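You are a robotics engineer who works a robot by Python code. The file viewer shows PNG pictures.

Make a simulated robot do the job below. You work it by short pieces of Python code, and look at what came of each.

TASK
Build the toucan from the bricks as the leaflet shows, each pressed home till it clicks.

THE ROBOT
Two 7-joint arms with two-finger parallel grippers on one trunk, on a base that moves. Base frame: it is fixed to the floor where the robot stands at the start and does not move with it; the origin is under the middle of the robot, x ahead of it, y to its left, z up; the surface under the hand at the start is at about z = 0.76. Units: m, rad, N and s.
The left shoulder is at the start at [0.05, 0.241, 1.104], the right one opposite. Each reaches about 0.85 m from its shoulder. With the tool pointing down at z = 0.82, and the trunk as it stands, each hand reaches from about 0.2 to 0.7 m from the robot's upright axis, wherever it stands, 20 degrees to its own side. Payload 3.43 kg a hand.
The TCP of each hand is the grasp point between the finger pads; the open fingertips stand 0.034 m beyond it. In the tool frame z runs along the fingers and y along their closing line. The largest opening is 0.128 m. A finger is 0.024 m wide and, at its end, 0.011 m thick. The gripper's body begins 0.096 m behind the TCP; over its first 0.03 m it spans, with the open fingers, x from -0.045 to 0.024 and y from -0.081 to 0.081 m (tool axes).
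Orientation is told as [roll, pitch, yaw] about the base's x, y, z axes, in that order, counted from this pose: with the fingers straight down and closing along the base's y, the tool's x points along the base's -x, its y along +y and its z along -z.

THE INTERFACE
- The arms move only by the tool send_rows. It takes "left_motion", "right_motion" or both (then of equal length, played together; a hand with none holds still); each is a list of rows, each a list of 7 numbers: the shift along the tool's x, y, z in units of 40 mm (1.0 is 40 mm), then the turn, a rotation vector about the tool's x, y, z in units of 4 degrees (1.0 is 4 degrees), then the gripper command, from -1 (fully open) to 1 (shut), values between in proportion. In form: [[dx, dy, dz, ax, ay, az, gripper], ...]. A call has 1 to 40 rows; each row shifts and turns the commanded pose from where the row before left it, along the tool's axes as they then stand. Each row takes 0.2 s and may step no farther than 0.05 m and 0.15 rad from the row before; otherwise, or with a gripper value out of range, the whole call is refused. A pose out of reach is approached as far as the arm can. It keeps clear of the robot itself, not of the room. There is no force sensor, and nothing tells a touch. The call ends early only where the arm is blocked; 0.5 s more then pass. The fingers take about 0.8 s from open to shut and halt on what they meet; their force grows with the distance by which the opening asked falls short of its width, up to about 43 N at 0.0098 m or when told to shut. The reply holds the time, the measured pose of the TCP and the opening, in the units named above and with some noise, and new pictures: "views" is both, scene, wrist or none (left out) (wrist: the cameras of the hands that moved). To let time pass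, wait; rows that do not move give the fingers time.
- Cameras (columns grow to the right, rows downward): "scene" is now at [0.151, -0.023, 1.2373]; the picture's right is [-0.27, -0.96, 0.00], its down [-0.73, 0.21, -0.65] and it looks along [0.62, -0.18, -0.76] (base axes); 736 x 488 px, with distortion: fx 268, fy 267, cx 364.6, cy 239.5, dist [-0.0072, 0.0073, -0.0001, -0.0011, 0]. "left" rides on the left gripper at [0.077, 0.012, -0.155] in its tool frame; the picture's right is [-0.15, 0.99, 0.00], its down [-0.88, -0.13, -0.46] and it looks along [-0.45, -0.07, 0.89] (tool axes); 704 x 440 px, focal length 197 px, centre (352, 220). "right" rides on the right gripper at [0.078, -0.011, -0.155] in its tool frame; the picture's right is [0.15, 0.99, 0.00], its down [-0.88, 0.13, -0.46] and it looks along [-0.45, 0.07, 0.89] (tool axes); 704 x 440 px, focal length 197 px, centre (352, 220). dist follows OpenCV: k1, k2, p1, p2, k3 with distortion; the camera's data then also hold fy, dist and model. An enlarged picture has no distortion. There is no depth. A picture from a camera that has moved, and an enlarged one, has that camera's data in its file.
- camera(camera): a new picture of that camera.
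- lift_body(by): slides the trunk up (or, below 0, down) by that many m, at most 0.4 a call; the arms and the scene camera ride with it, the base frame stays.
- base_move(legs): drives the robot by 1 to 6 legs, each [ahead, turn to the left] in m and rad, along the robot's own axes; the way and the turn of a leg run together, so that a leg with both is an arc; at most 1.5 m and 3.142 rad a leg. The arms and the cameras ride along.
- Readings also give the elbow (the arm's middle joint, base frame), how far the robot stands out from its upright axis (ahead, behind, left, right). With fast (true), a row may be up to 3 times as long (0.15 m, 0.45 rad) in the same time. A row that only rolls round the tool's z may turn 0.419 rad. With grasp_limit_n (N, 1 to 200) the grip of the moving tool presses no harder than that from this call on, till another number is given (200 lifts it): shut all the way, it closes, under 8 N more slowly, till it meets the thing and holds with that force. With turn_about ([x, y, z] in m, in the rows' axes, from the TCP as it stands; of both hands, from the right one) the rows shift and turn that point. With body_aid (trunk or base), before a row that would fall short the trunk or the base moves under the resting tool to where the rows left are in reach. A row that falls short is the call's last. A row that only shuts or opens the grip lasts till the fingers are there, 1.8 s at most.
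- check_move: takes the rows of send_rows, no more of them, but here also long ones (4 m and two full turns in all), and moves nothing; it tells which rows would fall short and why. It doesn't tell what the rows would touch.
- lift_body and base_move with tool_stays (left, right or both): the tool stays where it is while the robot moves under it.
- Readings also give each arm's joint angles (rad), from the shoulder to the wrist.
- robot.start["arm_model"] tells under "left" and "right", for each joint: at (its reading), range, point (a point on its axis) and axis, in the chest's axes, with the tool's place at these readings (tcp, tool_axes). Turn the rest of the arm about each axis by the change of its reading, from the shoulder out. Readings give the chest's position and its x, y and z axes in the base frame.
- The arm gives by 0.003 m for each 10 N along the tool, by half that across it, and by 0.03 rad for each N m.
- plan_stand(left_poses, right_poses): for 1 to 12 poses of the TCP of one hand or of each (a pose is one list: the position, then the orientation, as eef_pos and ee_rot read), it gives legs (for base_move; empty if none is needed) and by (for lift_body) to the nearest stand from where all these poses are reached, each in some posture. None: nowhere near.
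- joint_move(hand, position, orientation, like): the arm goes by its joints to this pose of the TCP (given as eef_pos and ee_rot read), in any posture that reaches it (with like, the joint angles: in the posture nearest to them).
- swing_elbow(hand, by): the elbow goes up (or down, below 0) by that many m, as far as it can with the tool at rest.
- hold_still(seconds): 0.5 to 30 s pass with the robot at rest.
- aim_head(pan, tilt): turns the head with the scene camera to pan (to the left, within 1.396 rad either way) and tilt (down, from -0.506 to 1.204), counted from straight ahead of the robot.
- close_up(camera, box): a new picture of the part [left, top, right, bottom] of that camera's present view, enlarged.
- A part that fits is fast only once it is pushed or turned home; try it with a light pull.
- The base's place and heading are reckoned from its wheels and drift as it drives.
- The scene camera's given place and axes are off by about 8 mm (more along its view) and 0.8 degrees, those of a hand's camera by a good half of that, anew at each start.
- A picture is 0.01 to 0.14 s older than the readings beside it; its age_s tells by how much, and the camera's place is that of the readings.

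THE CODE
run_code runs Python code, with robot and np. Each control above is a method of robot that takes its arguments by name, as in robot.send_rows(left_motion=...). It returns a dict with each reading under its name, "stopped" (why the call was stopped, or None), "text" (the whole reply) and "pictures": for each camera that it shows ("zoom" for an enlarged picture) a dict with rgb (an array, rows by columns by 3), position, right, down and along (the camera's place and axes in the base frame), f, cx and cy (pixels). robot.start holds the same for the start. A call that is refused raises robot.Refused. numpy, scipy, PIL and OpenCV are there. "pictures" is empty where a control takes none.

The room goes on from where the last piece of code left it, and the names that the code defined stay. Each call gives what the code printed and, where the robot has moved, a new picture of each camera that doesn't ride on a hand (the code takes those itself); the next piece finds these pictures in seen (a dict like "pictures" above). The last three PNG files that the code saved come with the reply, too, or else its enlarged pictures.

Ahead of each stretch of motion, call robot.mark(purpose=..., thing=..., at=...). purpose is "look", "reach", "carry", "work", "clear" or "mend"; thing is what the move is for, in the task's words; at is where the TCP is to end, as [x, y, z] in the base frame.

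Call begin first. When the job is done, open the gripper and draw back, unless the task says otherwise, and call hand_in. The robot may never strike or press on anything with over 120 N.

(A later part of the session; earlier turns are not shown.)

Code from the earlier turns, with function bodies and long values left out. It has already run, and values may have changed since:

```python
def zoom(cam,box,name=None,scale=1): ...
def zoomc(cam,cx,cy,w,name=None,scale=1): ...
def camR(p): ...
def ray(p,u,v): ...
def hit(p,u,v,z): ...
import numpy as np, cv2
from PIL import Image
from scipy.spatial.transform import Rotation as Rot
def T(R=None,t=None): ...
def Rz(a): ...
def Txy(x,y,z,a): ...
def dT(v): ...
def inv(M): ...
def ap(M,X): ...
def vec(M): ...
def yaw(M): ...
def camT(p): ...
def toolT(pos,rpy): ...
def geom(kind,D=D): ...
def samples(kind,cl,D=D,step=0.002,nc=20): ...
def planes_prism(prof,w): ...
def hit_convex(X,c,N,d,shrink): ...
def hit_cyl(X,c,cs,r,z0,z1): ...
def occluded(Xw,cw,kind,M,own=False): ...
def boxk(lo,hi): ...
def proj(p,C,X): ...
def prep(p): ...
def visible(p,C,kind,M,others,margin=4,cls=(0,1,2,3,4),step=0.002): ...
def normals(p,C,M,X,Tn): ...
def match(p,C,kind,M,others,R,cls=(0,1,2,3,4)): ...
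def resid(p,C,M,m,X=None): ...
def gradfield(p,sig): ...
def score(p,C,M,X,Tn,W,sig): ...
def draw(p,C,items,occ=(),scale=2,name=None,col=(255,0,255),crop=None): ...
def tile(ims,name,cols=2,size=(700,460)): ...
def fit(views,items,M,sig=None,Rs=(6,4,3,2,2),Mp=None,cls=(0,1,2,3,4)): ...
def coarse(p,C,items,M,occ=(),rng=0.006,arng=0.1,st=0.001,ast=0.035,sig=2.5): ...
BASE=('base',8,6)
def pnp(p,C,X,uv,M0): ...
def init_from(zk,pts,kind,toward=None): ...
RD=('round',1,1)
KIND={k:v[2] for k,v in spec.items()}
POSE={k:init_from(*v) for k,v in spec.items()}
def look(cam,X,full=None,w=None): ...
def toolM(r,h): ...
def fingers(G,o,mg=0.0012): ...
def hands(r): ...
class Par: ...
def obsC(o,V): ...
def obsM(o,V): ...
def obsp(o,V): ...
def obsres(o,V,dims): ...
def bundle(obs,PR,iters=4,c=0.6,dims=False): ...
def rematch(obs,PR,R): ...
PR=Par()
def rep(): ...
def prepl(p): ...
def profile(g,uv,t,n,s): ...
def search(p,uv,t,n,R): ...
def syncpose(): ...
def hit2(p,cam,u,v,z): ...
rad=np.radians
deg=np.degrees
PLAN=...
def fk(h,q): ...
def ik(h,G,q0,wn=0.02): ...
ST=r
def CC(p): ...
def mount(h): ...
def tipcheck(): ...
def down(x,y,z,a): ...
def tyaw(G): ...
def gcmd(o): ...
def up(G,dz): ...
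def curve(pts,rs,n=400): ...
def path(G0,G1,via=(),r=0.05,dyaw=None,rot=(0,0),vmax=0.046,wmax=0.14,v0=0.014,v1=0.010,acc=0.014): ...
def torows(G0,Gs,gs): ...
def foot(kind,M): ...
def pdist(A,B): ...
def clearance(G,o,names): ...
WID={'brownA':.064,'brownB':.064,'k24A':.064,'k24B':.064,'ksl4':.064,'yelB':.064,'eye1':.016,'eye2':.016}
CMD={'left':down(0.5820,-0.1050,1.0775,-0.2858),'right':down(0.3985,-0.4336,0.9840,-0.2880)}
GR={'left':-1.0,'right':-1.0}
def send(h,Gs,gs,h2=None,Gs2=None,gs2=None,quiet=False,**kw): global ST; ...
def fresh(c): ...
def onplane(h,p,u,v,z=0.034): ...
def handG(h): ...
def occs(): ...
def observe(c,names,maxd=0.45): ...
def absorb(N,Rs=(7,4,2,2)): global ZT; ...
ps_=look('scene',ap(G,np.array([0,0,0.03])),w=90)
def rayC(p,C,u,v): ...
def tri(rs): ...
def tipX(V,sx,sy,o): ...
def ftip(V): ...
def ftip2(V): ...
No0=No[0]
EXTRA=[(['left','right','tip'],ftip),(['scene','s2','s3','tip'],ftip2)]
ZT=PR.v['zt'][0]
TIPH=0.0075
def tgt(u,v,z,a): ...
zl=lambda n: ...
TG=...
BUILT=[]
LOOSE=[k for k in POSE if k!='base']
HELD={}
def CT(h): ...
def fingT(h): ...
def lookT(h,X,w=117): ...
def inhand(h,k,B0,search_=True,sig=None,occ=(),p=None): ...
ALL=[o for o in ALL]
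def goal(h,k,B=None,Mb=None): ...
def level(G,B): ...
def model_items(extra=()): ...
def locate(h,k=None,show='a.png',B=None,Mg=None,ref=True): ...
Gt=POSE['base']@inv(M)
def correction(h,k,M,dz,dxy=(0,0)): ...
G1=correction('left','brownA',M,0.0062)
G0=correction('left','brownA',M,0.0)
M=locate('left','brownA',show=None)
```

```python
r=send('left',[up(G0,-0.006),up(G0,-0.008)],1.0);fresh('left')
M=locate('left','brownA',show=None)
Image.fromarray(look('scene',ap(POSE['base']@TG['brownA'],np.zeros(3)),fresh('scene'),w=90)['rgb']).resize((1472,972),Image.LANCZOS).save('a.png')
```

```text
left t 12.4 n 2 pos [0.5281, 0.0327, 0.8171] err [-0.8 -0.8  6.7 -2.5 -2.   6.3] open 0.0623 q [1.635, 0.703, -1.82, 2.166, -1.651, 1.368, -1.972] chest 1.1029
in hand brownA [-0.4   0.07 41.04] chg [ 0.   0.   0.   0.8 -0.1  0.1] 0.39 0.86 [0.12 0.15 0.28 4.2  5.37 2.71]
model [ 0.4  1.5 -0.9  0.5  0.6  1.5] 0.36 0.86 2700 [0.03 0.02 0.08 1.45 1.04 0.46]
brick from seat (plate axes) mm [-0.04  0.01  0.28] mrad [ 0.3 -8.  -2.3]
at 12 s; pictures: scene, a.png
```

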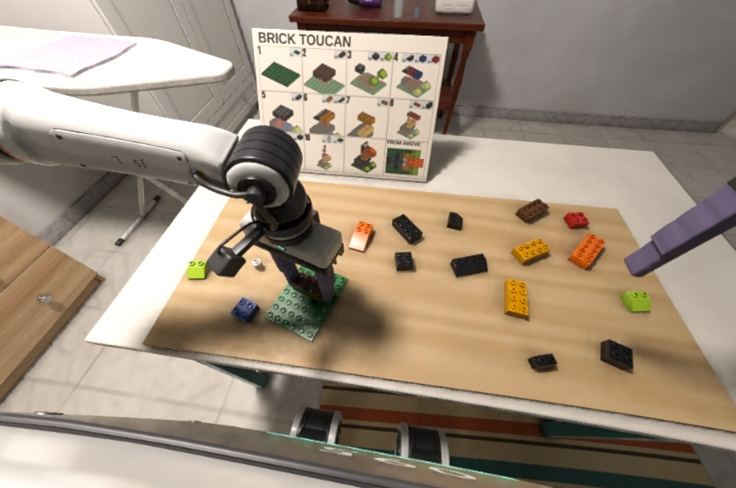

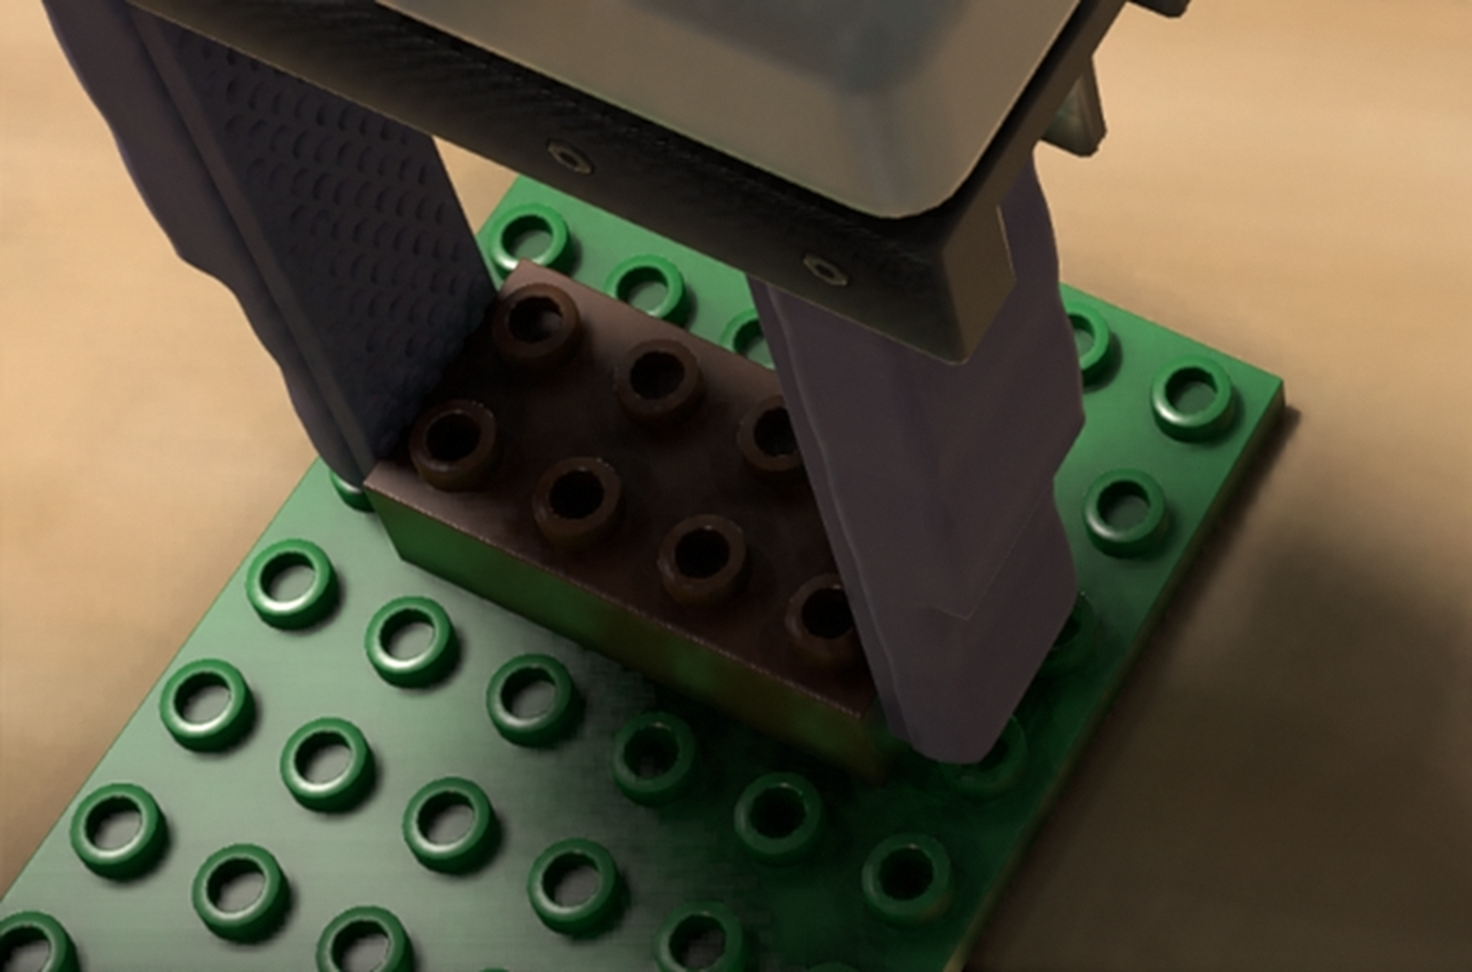

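```python
r=send('left',[up(G0,-0.011)],1.0);fresh('left')
M=locate('left','brownA',show=None)
print(r['text'])
```

```text
left t 12.7 n 1 pos [0.5281, 0.0327, 0.8171] err [-0.8 -0.8  9.7 -2.5 -2.   6.3] open 0.0623 q [1.634, 0.702, -1.82, 2.164, -1.651, 1.368, -1.974] chest 1.1031
in hand brownA [-0.4   0.07 41.03] chg [-0.  -0.   0.   0.4 -0.2  0. ] 0.37 0.89 [0.12 0.15 0.28 4.18 5.33 2.68]
model [ 0.4  1.4 -0.8  0.5  0.3  1.4] 0.36 0.86 2709 [0.03 0.02 0.08 1.45 1.04 0.46]
brick from seat (plate axes) mm [-0.04  0.01  0.28] mrad [ 0.3 -7.8 -2.2]
t: 12.7
left_eef_pos: [0.5281, 0.0327, 0.8171]
left_ee_rot: [-0.001, -0.003, -0.58]
left_opening: 0.0623
left_joint angles: [1.634, 0.702, -1.82, 2.164, -1.651, 1.368, -1.974]
left_elbow: [0.5627, 0.3264, 1.1153]
right_eef_pos: [0.397, -0.4321, 0.9848]
right_ee_rot: [0.0, -0.001, -0.289]
right_opening: 0.1279
right_joint angles: [-0.304, 2.014, 0.494, 2.077, -1.127, 1.499, -2.475]
right_elbow: [0.1134, -0.5292, 1.2328]
left joints allow a turn about the tool's z of: [1.047, -5.061]
trunk travel left (down, up): [-0.275, 0.126]
robot x, y, heading: [0.1533, 0.0011, -0.289]
stands out: [0.403, 0.28, 0.491, 0.591]
chest position: [0.1517, 0.0002, 1.1031]
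chest axes: [[0.9593, -0.2824, 0.0017], [0.2824, 0.9593, 0.0003], [-0.0017, 0.0002, 1.0]]
head pan, tilt: [0.148, 0.949]
at 13 s; pictures: scene, 214_zoom.png, 215_zoom.png, 216_zoom.png
```

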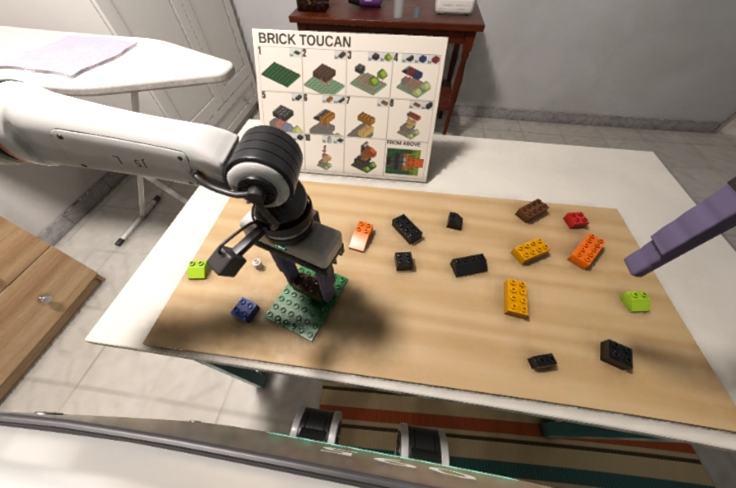

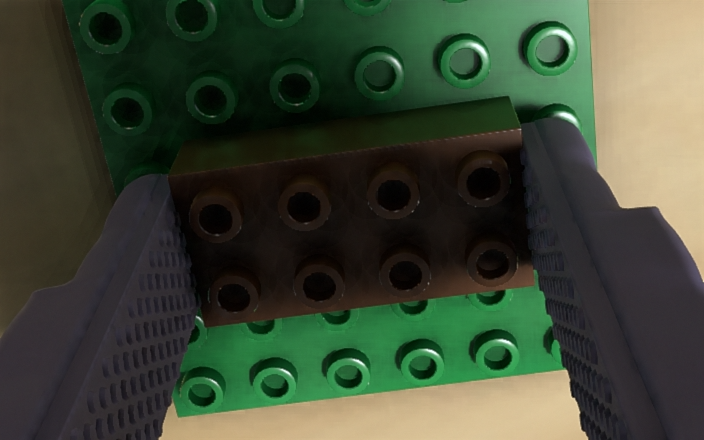

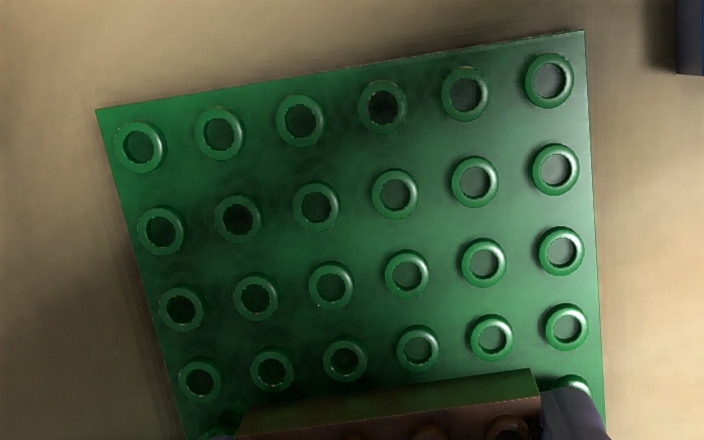

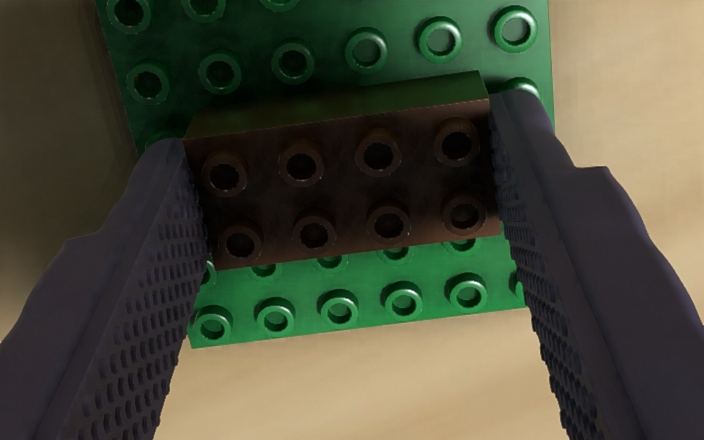

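```python
r=send('left',[up(G0,-0.003),up(G0,0.003)],1.0);fresh('left')
M=locate('left','brownA',show=None)
Image.fromarray(look('scene',ap(POSE['base']@TG['brownA'],np.zeros(3)),fresh('scene'),w=90)['rgb']).resize((1472,972),Image.LANCZOS).save('a.png')
```

```text
left t 13.5 n 2 pos [0.528, 0.0304, 0.8219] err [-0.9 -3.1  0.5 -4.2 -0.8  0.3] open 0.0623 q [1.641, 0.707, -1.813, 2.169, -1.641, 1.374, -1.977] chest 1.1025
in hand brownA [-0.4   0.06 41.02] chg [ 0.  -0.   0.  -0.1 -0.1 -0. ] 0.38 0.87 [0.12 0.14 0.27 4.19 5.34 2.69]
model [-0.2  0.   1.7 -0.7  0.9 -3.4] 0.36 0.86 2709 [0.03 0.02 0.08 1.47 1.05 0.46]
brick from seat (plate axes) mm [-0.04  0.01  0.25] mrad [-1.9 -6.7 -2.6]
at 14 s; pictures: scene, a.png
```

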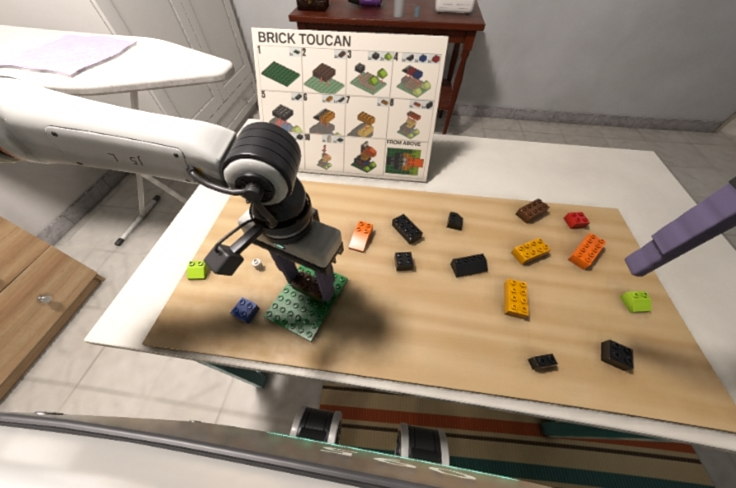

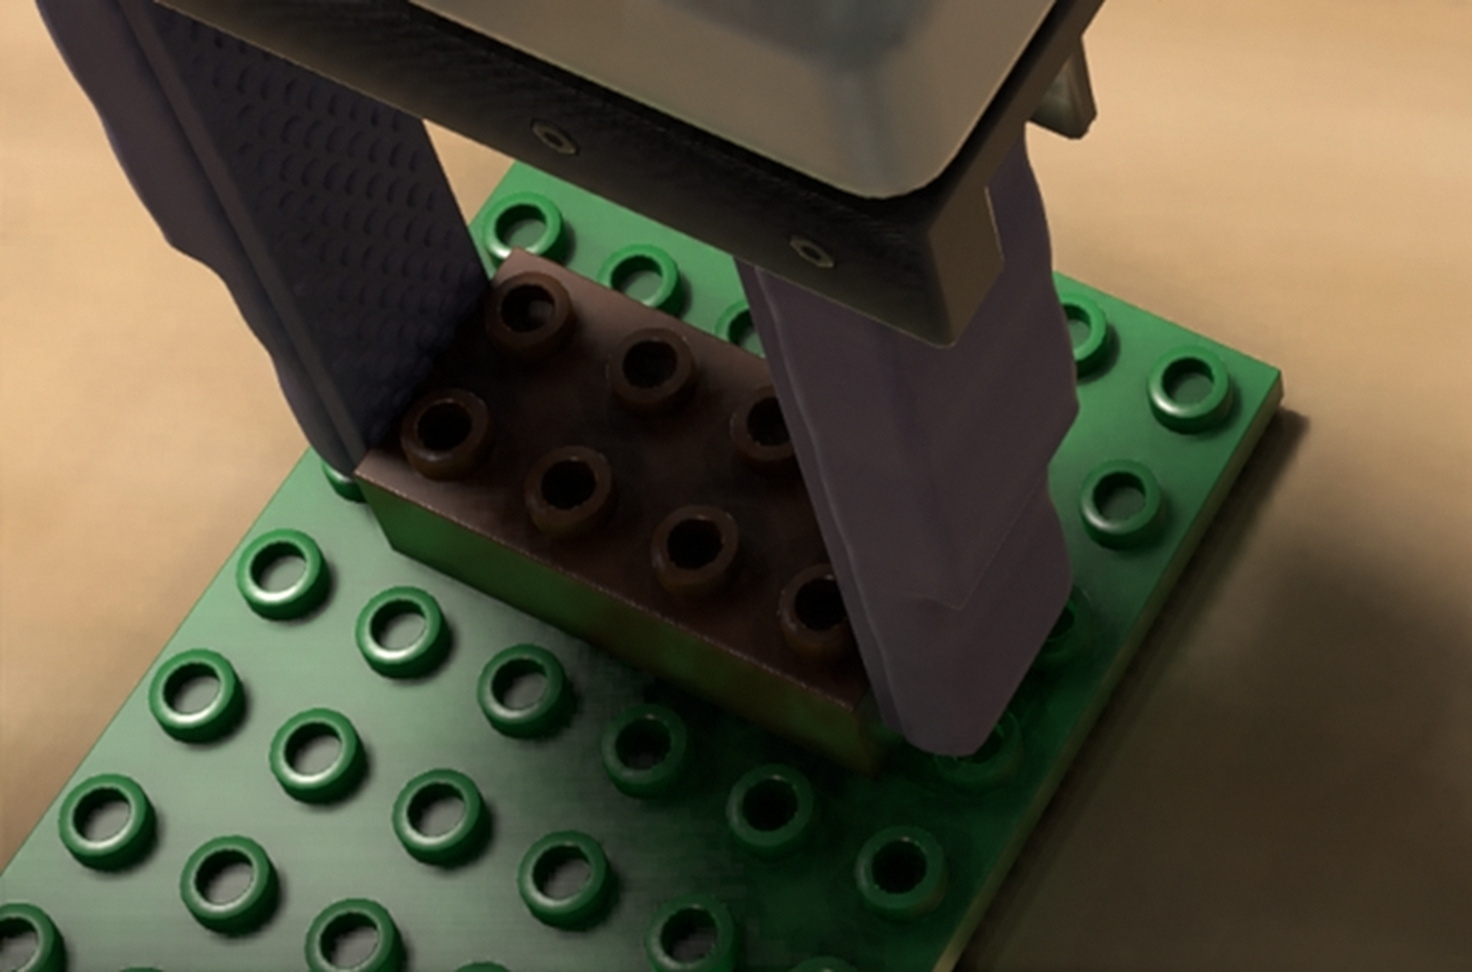

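```python
def syncpose():
    for k in LOOSE: v=PR.v[k];POSE[k]=Txy(v[0],v[1],PR.v['zt'][0],v[2])
HOV=0.034   # fingertip height over the board at the stop before a grasp
def graspT(k,a,tip=TIPH,dx=0.0):
    "tool pose at the brick; a: rough heading in degrees; dx: shift along the heading"
    y0=yaw(POSE[k]);a=rad(a)
    ya=a if KIND[k]==RD else y0+np.pi/2*round((a-y0)/(np.pi/2))
    c=POSE[k][:2,3]+dx*np.array([np.cos(ya),np.sin(ya)])
    return down(c[0],c[1],ZT+0.034+tip,ya)
def top_z():
    return ZT+max([0.0064]+[TG[k][2,3]+geom(KIND[k])[2] for k in BUILT])+0.0045
def leave(h,k,G0,nxt=None,a=None,dyaw=None,dx=0.0,op=None,op2=None,Gend=None,run=True,via=None,hov=None):
    "set the model down, let go, and go on to the stop over the next brick"
    w=WID.get(k,0.032);g1=gcmd(op or w+0.010)
    Gd=up(G0,-0.0005)
    Gh=Gend if Gend is not None else graspT(nxt,a,hov or HOV,dx)
    g2=gcmd(op2 or WID.get(nxt,0.032)+0.016)
    if k not in BUILT: BUILT.append(k)
    zc=max(top_z()+0.034+0.025,Gd[2,3]+0.04)
    d=Gh[:2,3]-Gd[:2,3];L=np.linalg.norm(d)
    v=[[*Gd[:2,3],zc]]
    if zc-Gh[2,3]>0.05: v.append([*(Gd[:2,3]+d/L*min(0.11,0.6*L)),zc])
    v.append([*Gh[:2,3],Gh[2,3]+0.03])
    if via is not None: v=via
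    Gs=path(Gd,Gh,via=v,r=[0.022]+[0.04]*(len(v)-1),rot=(0.03,0.01),dyaw=dyaw)
    gs=[g1 if G[2,3]<Gd[2,3]+0.022 and i<3 else g2 for i,G in enumerate(Gs)]
    robot.mark(purpose='clear',thing=NAME[k],at=[float(x) for x in Gd[:3,3]])
    send(h,[Gd,Gd],[1.0,g1],quiet=True,nocheck=True)
    if not run: return Gs,gs
    robot.mark(purpose='reach' if nxt else 'clear',thing=NAME[nxt or k],at=[float(x) for x in Gh[:3,3]])
    return send(h,Gs,gs)
NAME={'brownA':'first brown 2x4 brick','brownB':'second brown 2x4 brick','k22A':'black 2x2 brick (step 3)','limeA':'first lime slope','limeB':'second lime slope','ksl2':'black 2x2 slope','red':'red 2x2 brick','blue':'blue 2x2 brick','k24A':'first black 2x4 brick','k24B':'second black 2x4 brick','ksl4':'black 2x4 slope','yelB':'yellow 2x4 brick (step 6)','yelA':'yellow 2x4 brick (step 7)','k12':'black 1x2 brick','or25':'orange 2x5 brick','k22B':'black 2x2 brick (step 9)','beak':'orange beak slope','kplate':'black 2x2 plate','eye1':'second white round brick','eye2':'first white round brick'}
def survey(show='a.png',free=None):
    "the model's place from the scene camera"
    fresh('scene');fresh('left');fresh('right');oc=occs();zc=(top_z()-ZT)/2
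    p=look('scene',POSE['base'][:3,3]+[0,0,zc*0.9],w=max(135,135+zc*900));C=CC(p);it=model_items()
    M,sc=coarse(p,C,it,POSE['base'],oc,rng=0.005,arng=0.015,ast=0.015,st=0.001,sig=2)
    M,info=fit([(p,C,oc)],it,M,sig=[.01,.01,.0005,.001,.001,.05],Rs=(5,3,2,2),Mp=POSE['base'])
    print('model moved',np.round(vec(inv(POSE['base'])@M)*1000,1),info['med'],info['inl'])
    POSE['base']=Txy(M[0,3],M[1,3],ZT,yaw(M));print('model at',np.round(M[:3,3],4),round(deg(yaw(M)),2))
    if show: draw(p,C,[(kk,M@L) for kk,L in it],oc,name=show)
    return p,C,M
r=leave('left','brownA',G0,'limeA',-6)
_=survey()
Gb=graspT('brownB',-158,HOV);print(Gb[:3,3],deg(tyaw(Gb)))
chest=Txy(0.1537,0.0,1.104,-0.2863)
for k,h,a in PLAN+[('base','right',-33.5)]:
    if h=='right':
        G=inv(chest)@toolT([*POSE[k][:2,3],0.83],[0,0,rad(a)])
        q,e=ik(h,G,np.array([1.7,0.8,-1.8,1.8,-1.55,1.4,-2.2-rad(a+16)]));print(k,np.round(q,2),round(e,2),np.round(fk(h,q)[1][3],3))
```

```text
left t 16.4 n 8 pos [0.5948, 0.2427, 0.837] err [-2.5 -2.5 -1.6  3.  -0.3  4.7] open 0.0483 q [1.662, 1.401, -1.785, 2.143, -1.63, 1.457, -2.217] chest 1.1068
model moved [ 0.3  0.7 -0.1 -0.2 -0.1 -3.1] 0.22 0.88
model at [0.5155 0.0401 0.7705] -33.69
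[ 0.6522288  -0.46031945  0.83861119] -157.8341012051495
brownB [ 1.58  0.56 -1.75  0.93 -1.46  1.44 -0.31] 0.0 [ 0.323 -0.389 -0.   ]
k22A [ 1.63  0.28 -1.76  1.66 -1.53  1.39 -2.  ] 0.0 [ 0.353 -0.309  0.015]
limeB [ 1.7   1.37 -1.84  1.8  -1.58  1.43 -2.91] 0.0 [ 0.132 -0.541  0.005]
ksl2 [ 1.61  0.39 -1.76  1.26 -1.48  1.41 -0.57] 0.0 [ 0.344 -0.342  0.007]
red [ 1.59  0.71 -1.76  0.93 -1.45  1.44 -1.58] 0.0 [ 0.297 -0.429  0.   ]
k24B [ 1.61  0.18 -1.75  1.27 -1.49  1.41 -1.22] 0.0 [ 0.358 -0.278  0.007]
ksl4 [ 1.66  0.65 -1.8   1.83 -1.55  1.38  0.81] 0.0 [ 0.308 -0.414  0.018]
yelB [ 1.69  0.96 -1.84  2.1  -1.6   1.39 -0.3 ] 0.0 [ 0.242 -0.484  0.017]
yelA [ 1.66  0.86 -1.81  1.63 -1.52  1.39 -1.35] 0.0 [ 0.267 -0.463  0.014]
k12 [ 1.68  1.22 -1.86  2.48 -1.7   1.42 -2.17] 0.0 [ 0.176 -0.525  0.008]
or25 [ 1.65  1.   -1.82  1.44 -1.5   1.4  -2.02] 0.0 [ 0.234 -0.491  0.011]
k22B [ 1.68  1.55 -1.83  2.28 -1.67  1.46 -2.06] 0.0 [ 0.077 -0.551 -0.002]
base [ 1.61 -0.21 -1.73  1.47 -1.51  1.41 -1.16] 0.0 [ 0.348 -0.156  0.01 ]
at 16 s; pictures: scene, a.png
```

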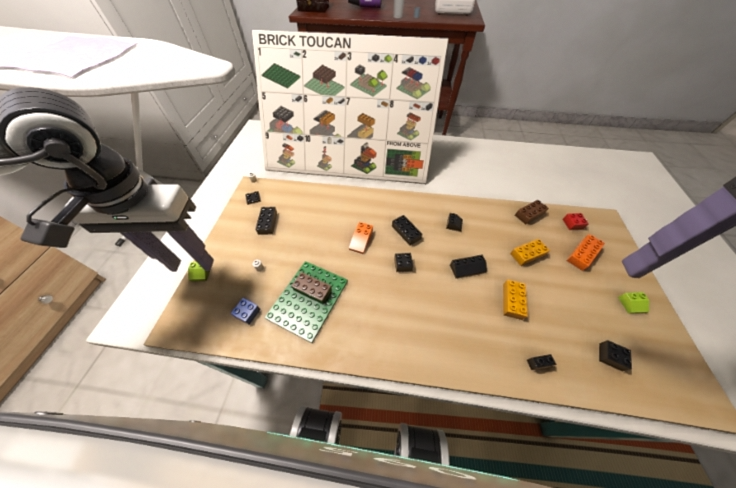

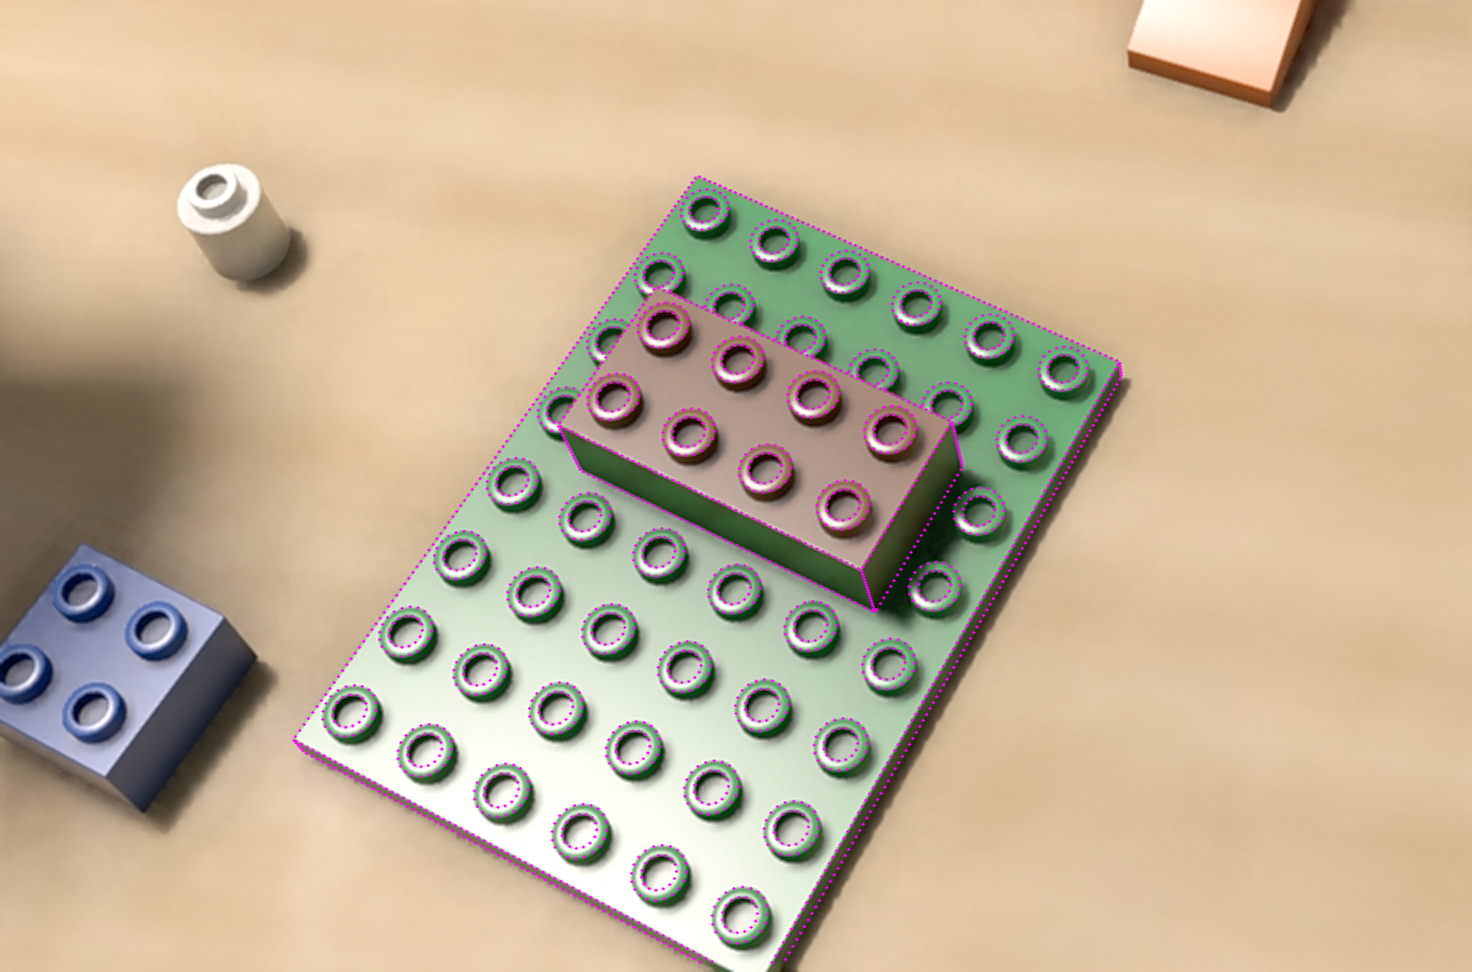

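```python
CMD['left'][:3,3]+=[-0.0018,-0.0020,-0.0006]
Gb=graspT('brownB',-158,HOV)
Gs=path(CMD['right'],Gb,via=[Gb[:3,3]+[0,0,0.07]],r=0.08)
Gm=down(0.50,0.05,0.85,rad(-33.5));Gs2=Gs+path(Gb,Gm)
print(len(Gs),len(Gs2));print(robot.check_move(right_motion=torows(CMD['right'],Gs2[:40],-1))['text'])
q0=np.array(ST['right_joint angles'])
Gj=up(Gb,0.075)
q1,e=ik('right',inv(chest)@Gj,np.array([1.7,0.6,-1.8,1.0,-1.5,1.5,-0.3]));print(np.round(q1,2),e)
for s in np.linspace(0,1,9):
    G,pts=fk('right',q0+(q1-q0)*s);G=chest@G;print(np.round(G[:3,3],3),np.round(G[:3,2],2),np.round(ap(chest,pts[3]),3))
```

```text
19 37
right hand would fall short: row 16, 17, 18, 19, 31, 32, 33, 34, 35, 36, 37 (row 16: joint 1, 2 at its end (1 is at the shoulder); short by 0.016 m and 0.122 rad; another posture of the arm reaches the last pose; with body_aid the robot looks for a place from which the rows are in reach)
[ 1.73  0.56 -1.75  0.93 -1.41  1.58 -0.31] 7.284094813563728e-06
[ 0.398 -0.433  0.982] [-0.  0. -1.] [ 0.113 -0.527  1.233]
[ 0.396 -0.494  0.973] [ 0.1   0.12 -0.99] [ 0.072 -0.539  1.186]
[ 0.399 -0.528  0.941] [ 0.18  0.25 -0.95] [ 0.061 -0.546  1.13 ]
[ 0.421 -0.533  0.898] [ 0.22  0.38 -0.9 ] [ 0.079 -0.55   1.077]
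[ 0.462 -0.512  0.858] [ 0.2   0.47 -0.86] [ 0.124 -0.549  1.04 ]
[ 0.512 -0.479  0.835] [ 0.13  0.5  -0.85] [ 0.186 -0.542  1.027]
[ 0.562 -0.45   0.832] [ 0.05  0.44 -0.89] [ 0.252 -0.526  1.041]
[ 0.609 -0.442  0.855] [-0.01  0.27 -0.96] [ 0.311 -0.5    1.083]
[ 0.652 -0.46   0.914] [ 0. -0. -1.] [ 0.352 -0.463  1.144]
at 16 s; pictures: scene
```

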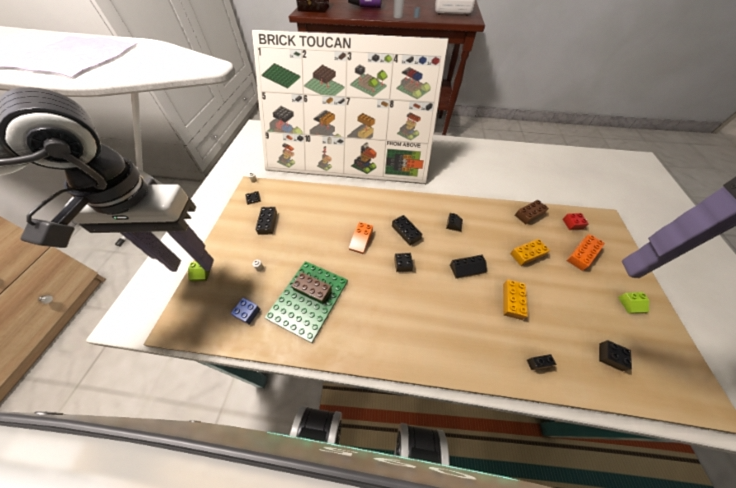

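```python
Gj=Gb.copy();Gj[2,3]=0.965
q1,e=ik('right',inv(chest)@Gj,np.array([1.7,0.6,-1.8,1.0,-1.5,1.5,-0.3]));print(np.round(q1,2),e)
print(min((chest@fk('right',q0+(q1-q0)*s)[0])[2,3] for s in np.linspace(0,1,21)))
robot.mark(purpose='reach',thing=NAME['brownB'],at=[float(x) for x in Gj[:3,3]])
try:
    r=robot.joint_move(hand='right',position=[float(x) for x in Gj[:3,3]],orientation=[0,0,float(tyaw(Gj))],like=[float(x) for x in q1]);ST=r;print(r['text']);CMD['right']=Gj.copy()
except robot.Refused as e: print('refused',e)
```

```text
[ 1.81  0.53 -1.73  0.87 -1.39  1.67 -0.34] 1.3372232354709905e-05
0.8552659239304373
t: 21.1
left_eef_pos: [0.5946, 0.2423, 0.8373]
left_ee_rot: [0.003, -0.002, -0.104]
left_opening: 0.0483
left_joint angles: [1.723, 1.401, -1.836, 2.147, -1.616, 1.461, -2.215]
left_elbow: [0.424, 0.4866, 1.1063]
right_eef_pos: [0.653, -0.4609, 0.9654]
right_ee_rot: [0.001, -0.003, -2.755]
right_opening: 0.1279
right_joint angles: [1.805, 0.524, -1.71, 0.86, -1.403, 1.689, -0.34]
right_elbow: [0.3558, -0.4527, 1.1626]
trunk travel left (down, up): [-0.275, 0.126]
robot x, y, heading: [0.1534, 0.0011, -0.289]
stands out: [0.685, 0.28, 0.608, 0.44]
chest position: [0.1539, -0.0017, 1.1013]
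chest axes: [[0.9593, -0.2825, -0.0001], [0.2825, 0.9593, 0.0001], [0.0, -0.0001, 1.0]]
head pan, tilt: [0.148, 0.949]
at 21 s; pictures: scene
```

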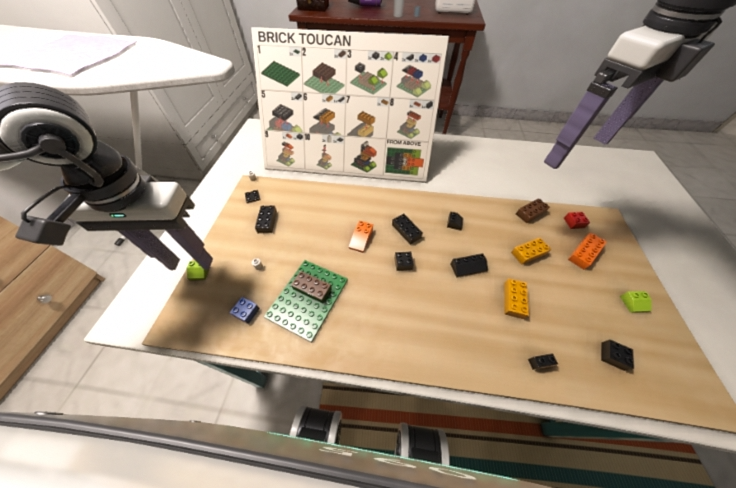

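```python
for c in('left','right','scene'): fresh(c)
absorb(observe('right',LOOSE,0.5));absorb(observe('left',LOOSE));rep()
Gb=graspT('brownB',-158,HOV)
robot.mark(purpose='reach',thing=NAME['brownB'],at=[float(x) for x in Gb[:3,3]])
r=send('right',path(CMD['right'],Gb),gcmd(0.080))
def seeloose(h,k,show='a.png'):
    "the brick's pose in the tool frame, seen from the stop above it"
    fresh(h);C=CT(h);M0=inv(handG(h))@POSE[k];oc=fingT(h);it=[(KIND[k],np.eye(4))]
    p=lookT(h,ap(M0,np.array([0,0,.012])))
    M,sc=coarse(p,C,it,M0,oc,rng=0.004,arng=0,st=0.0005,sig=2)
    M,info=fit([(p,C,oc)],it,M,sig=[.003,.003,.001,.002,.002,.01 if KIND[k]!=RD else 1e-4],Rs=(6,4,3,2,2),Mp=M0)
    print('loose',k,'in tool',np.round(M[:3,3]*1000,1),'chg',np.round(vec(inv(M0)@M)*1000,1),info['med'],info['inl'])
    if show: draw(p,C,[(KIND[k],M)],oc,name=show,scale=1.5)
    return M,info
Ml,info=seeloose('right','brownB')
```

```text
Traceback (most recent call last):
  File "code37", line 3, in <module>
    absorb(observe('right',LOOSE,0.5));absorb(observe('left',LOOSE));rep()
    ~~~~~~^^^^^^^^^^^^^^^^^^^^^^^^^^^^
  File "code22", line 25, in absorb
    bundle(ALL+N,PR,1 if R>2 else 2,c=max(.6,R/4))
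    ~~~~~~^^^^^^^^^^^^^^^^^^^^^^^^^^^^^^^^^^^^^^^^
  File "code25", line 23, in ftip2
    C=obsC(No0,V);return np.concatenate([proj(ps_,C,ap(Gs2@dT(V['s2']),tipX(V,sx,sy,0.082)))[0]-[u/2-.5,v/2-.5] for sx,sy,u,v in[(1,1,314,625),(-1,1,400,471),(1,-1,1018,668)]])/1.0
                                                    ~~^^^^^^^^^^^^^^^^^^^^^^^^^^^^^^^^^^^^^
ValueError: operands could not be broadcast together with shapes (4,1,3) (3,4)
at 21 s; pictures: 249_zoom.png, 250_zoom.png, 251_zoom.png
```

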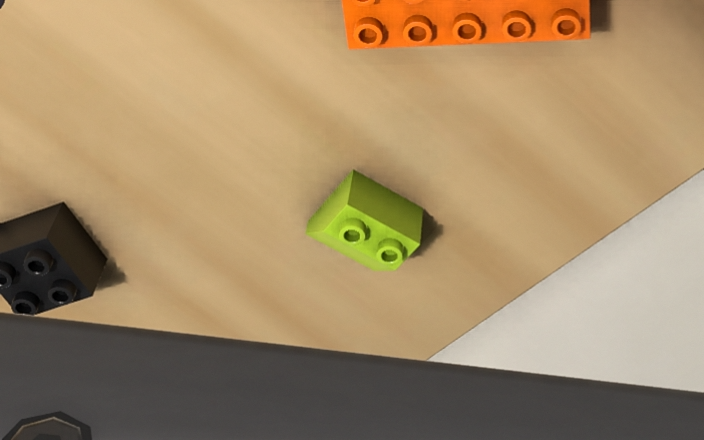

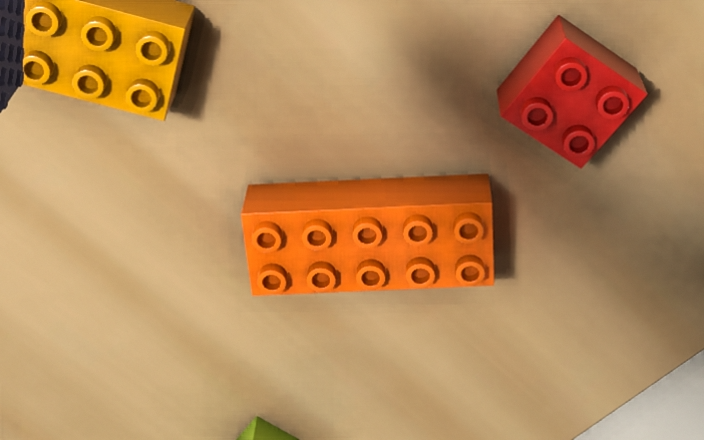

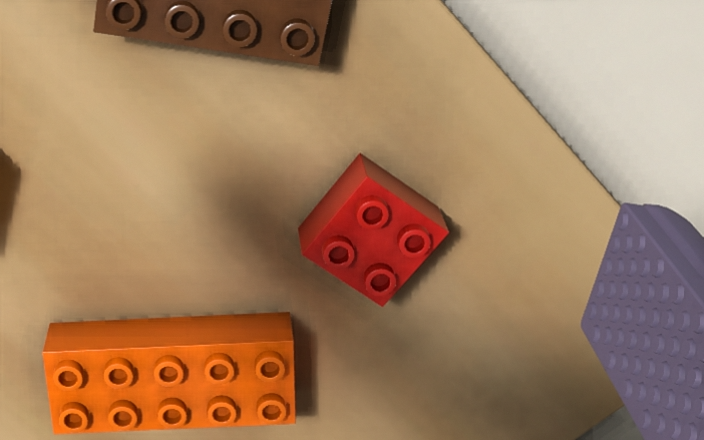

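```python
_G_S2=[o for o in ALL if o.get('stop')=='s2'][0]['G'].copy();_PS=ps_;_O3=No0
def ftip2(V): 
    C=obsC(_O3,V);return np.concatenate([proj(_PS,C,ap(_G_S2@dT(V['s2']),tipX(V,sx,sy,0.082)))[0]-[u/2-.5,v/2-.5] for sx,sy,u,v in[(1,1,314,625),(-1,1,400,471),(1,-1,1018,668)]])/1.0
EXTRA[1]=(['scene','s2','s3','tip'],ftip2)
absorb(observe('right',LOOSE,0.5),Rs=(9,5,3,2,2));absorb(observe('left',LOOSE),Rs=(9,5,3,2,2));rep()
Gb=graspT('brownB',-158,HOV)
robot.mark(purpose='reach',thing=NAME['brownB'],at=[float(x) for x in Gb[:3,3]])
r=send('right',path(CMD['right'],Gb),gcmd(0.080))
def seeloose(h,k,show='a.png'):
    "the brick's pose in the tool frame, seen from the stop above it"
    fresh(h);C=CT(h);M0=inv(handG(h))@POSE[k];oc=fingT(h);it=[(KIND[k],np.eye(4))]
    p=lookT(h,ap(M0,np.array([0,0,.012])))
    M,sc=coarse(p,C,it,M0,oc,rng=0.004,arng=0,st=0.0005,sig=2)
    M,info=fit([(p,C,oc)],it,M,sig=[.003,.003,.001,.002,.002,.01 if KIND[k]!=RD else 1e-4],Rs=(6,4,3,2,2),Mp=M0)
    print('loose',k,'in tool',np.round(M[:3,3]*1000,1),'chg',np.round(vec(inv(M0)@M)*1000,1),info['med'],info['inl'])
    if show: draw(p,C,[(KIND[k],M)],oc,name=show,scale=1.5)
    return M,info
Ml,info=seeloose('right','brownB')
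```

```text
[('beak', 1.04), ('k24B', 0.96), ('k22A', 0.67), ('ksl2', 0.88), ('ksl4', 0.9), ('brownB', 1.0), ('yelA', 0.7), ('limeB', 0.83), ('or25', 0.93), ('red', 1.27)]
{'s5': array([-0.31, -0.21, -0.75, -0.65, -0.09,  0.77])}
[('eye2', 0.84), ('limeA', 0.74), ('blue', 0.74), ('beak', 0.77)]
{'s6': array([-0.09, -0.  , -0.15, -0.19,  0.14, -0.49])}
scene [ 2.9  -3.05  7.06] [ 0.408 -0.063  0.047] sd [0.7 0.6 0.6 0.5 0.7 0.8] [1.38541621e-07]
left [ 3.46 -1.44 -2.16] [ 0.04  -0.017  0.088] sd [0.2 0.1 0.3 0.5 0.6 0.8] [7.1587216e-09]
right [-3.   -5.63  7.21] [-0.113 -0.19  -0.419] sd [0.2 0.2 0.4 0.6 0.7 0.9] [6.13195449e-08]
zt [0.77034051] [0.00038856] {'P': np.float64(16.0), 'H': np.float64(18.81), 'Hp': np.float64(6.18), 'Hb': np.float64(6.07), 'ro': np.float64(4.58), 'ri': np.float64(2.89), 'sh': np.float64(4.2), 'gap': np.float64(0.6), 'lip': np.float64(6.72), 'lipb': np.float64(6.66), 'rr': np.float64(7.68)}
right t 22.6 n 5 pos [0.6525, -0.4618, 0.8367] err [-0.3 -1.6 -1.6  1.7 -1.5  1.3] open 0.0805 q [1.593, 0.564, -1.735, 0.935, -1.464, 1.457, -0.307] chest 1.1013
loose brownB in tool [ 0.9 -1.1 67.4] chg [-1.2  1.3  0.8 -0.6 -0.3 -0.2] 0.32 0.94
at 23 s; pictures: scene, a.png
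```

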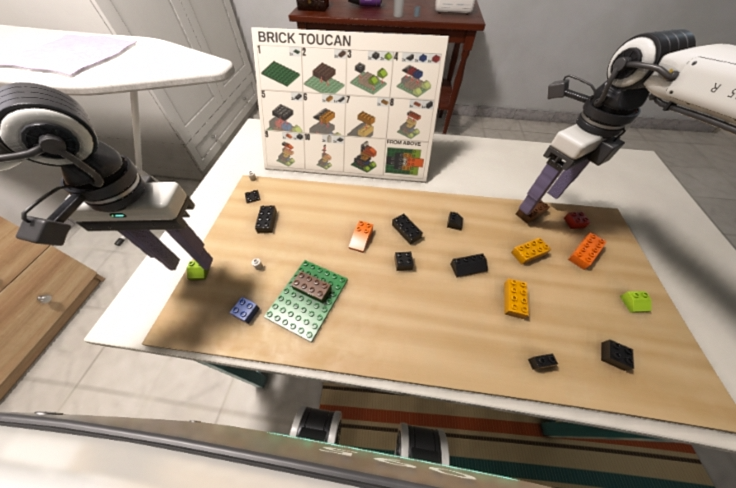

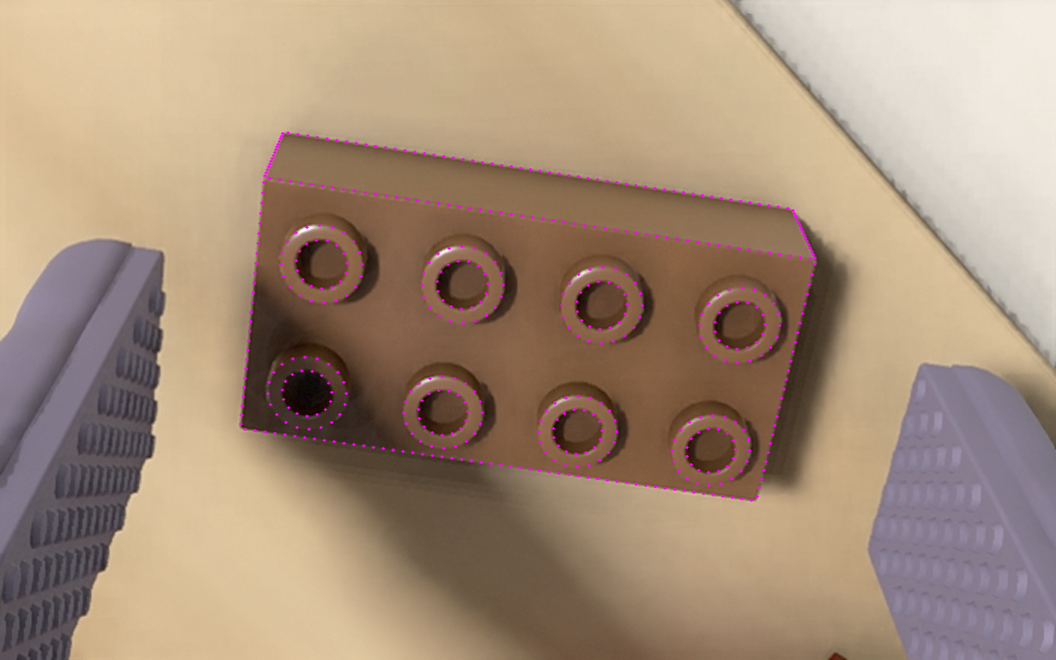

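```python
ALL[:]=[o for o in ALL if o.get('stop') not in('s5','s6')];bundle(ALL,PR,3);rep();syncpose();ZT=PR.v['zt'][0]
def grab(h,k,Ml,tip=TIPH,dx=0.0,show='a.png',**kw):
    G=CMD[h];Mw=G@Ml;a0=tyaw(G);y0=yaw(Mw)
    ya=a0 if KIND[k]==RD else y0+np.pi/2*round((a0-y0)/(np.pi/2))
    c=G[:3,3]+down(0,0,0,a0)[:3,:3]@Ml[:3,3]
    Gg=down(c[0]+dx*np.cos(ya),c[1]+dx*np.sin(ya),c[2]+0.034+tip,ya)
    robot.mark(purpose='reach',thing=NAME[k],at=[float(x) for x in Gg[:3,3]])
    Gs=path(G,Gg)
    send(h,Gs+[Gg],[GR[h]]*len(Gs)+[1.0],**kw);fresh(h)
    B0=inv(Gg)@Txy(*c,y0);B0[1,3]=0
    HELD[h],p=inhand(h,k,B0)
    if k in LOOSE: LOOSE.remove(k)
    if show: draw(p,CT(h),[(KIND[k],HELD[h])],fingT(h),name=show,scale=1.5)
def carry(h,k,dxy=(0,0),dz=0.011,dyaw=None,over=None):
    "lift the brick and bring it over its seat; dxy: offset in the plate's axes, away from a neighbour"
    Gp=level(goal(h,k),HELD[h]);Gh=up(Gp,dz);off=POSE['base'][:3,:3]@np.array([dxy[0],dxy[1],0]);Gh[:3,3]+=off
    G=CMD[h];zb=HELD[h][2,3]
    zc=max(top_z()+zb+0.022,G[2,3]+0.05)
    d=Gh[:2,3]-G[:2,3];L=np.linalg.norm(d)
    v=[[*G[:2,3],G[2,3]+0.05]]
    if zc-v[0][2]>0.02: v.append([*(Gh[:2,3]-d/L*min(0.11,0.6*L)),zc])
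    v.append([*(Gh[:2,3]+off[:2]*0.6),zc])
    Gs=path(G,Gh,via=v,r=[0.03]+[0.04]*(len(v)-2)+[0.02],rot=(0.025,0.03),dyaw=dyaw,v1=0.007)
    robot.mark(purpose='carry',thing=NAME[k],at=[float(x) for x in Gp[:3,3]])
    send(h,Gs,1.0);fresh(h)
grab('right','brownB',Ml)
carry('right','brownB',dxy=(-0.004,0))
M=locate('right','brownB',show='b.png')
```

```text
scene [ 2.68 -3.01  6.72] [ 0.409 -0.034  0.081] sd [0.8 0.7 0.7 0.5 0.8 1. ] [1.05155603e-07]
left [ 3.56 -1.45 -2.18] [ 0.036 -0.048  0.132] sd [0.2 0.1 0.3 0.5 0.7 1. ] [-2.25906125e-08]
right [-2.97 -5.63  7.25] [-0.106 -0.194 -0.458] sd [0.2 0.2 0.4 0.7 0.8 1.1] [4.30150515e-08]
zt [0.77060009] [0.00044509] {'P': np.float64(16.0), 'H': np.float64(18.81), 'Hp': np.float64(6.18), 'Hb': np.float64(6.07), 'ro': np.float64(4.58), 'ri': np.float64(2.89), 'sh': np.float64(4.2), 'gap': np.float64(0.6), 'lip': np.float64(6.72), 'lipb': np.float64(6.66), 'rr': np.float64(7.68)}
right t 24.5 n 3 pos [0.6526, -0.4598, 0.8115] err [-0.6 -0.9 -0.9  1.7 -1.5  2.3] open 0.0624 q [1.548, 0.559, -1.742, 0.932, -1.477, 1.412, -0.305] chest 1.1013
in hand brownB [ 8.500e-01 -2.000e-02  4.179e+01] chg [-0.   0.9 -0.3 -3.4 -0.5  1.8] 0.31 0.94 [0.11 0.13 0.25 3.8  4.96 2.56]
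right t 29.0 n 20 pos [0.4983, 0.0501, 0.8276] err [-1.3 -0.7 -2.2  7.   5.  -6.2] open 0.0624 q [1.58, -0.227, -1.7, 1.513, -1.552, 1.433, -1.094] chest 1.1033
in hand brownB [ 0.88 -0.1  41.78] chg [-0.1  0.   0.   2.4  2.6 -1.1] 0.35 0.88 [0.11 0.13 0.25 4.01 5.04 2.63]
model [-0.8  0.4 -0.   0.1  1.   0.7] 0.35 0.86 2565 [0.05 0.03 0.08 1.19 0.98 0.52]
brick from seat (plate axes) mm [-4.84 -0.75 11.04] mrad [ 1.8  6.2 -6.6]
at 29 s; pictures: scene, a.png, b.png
```

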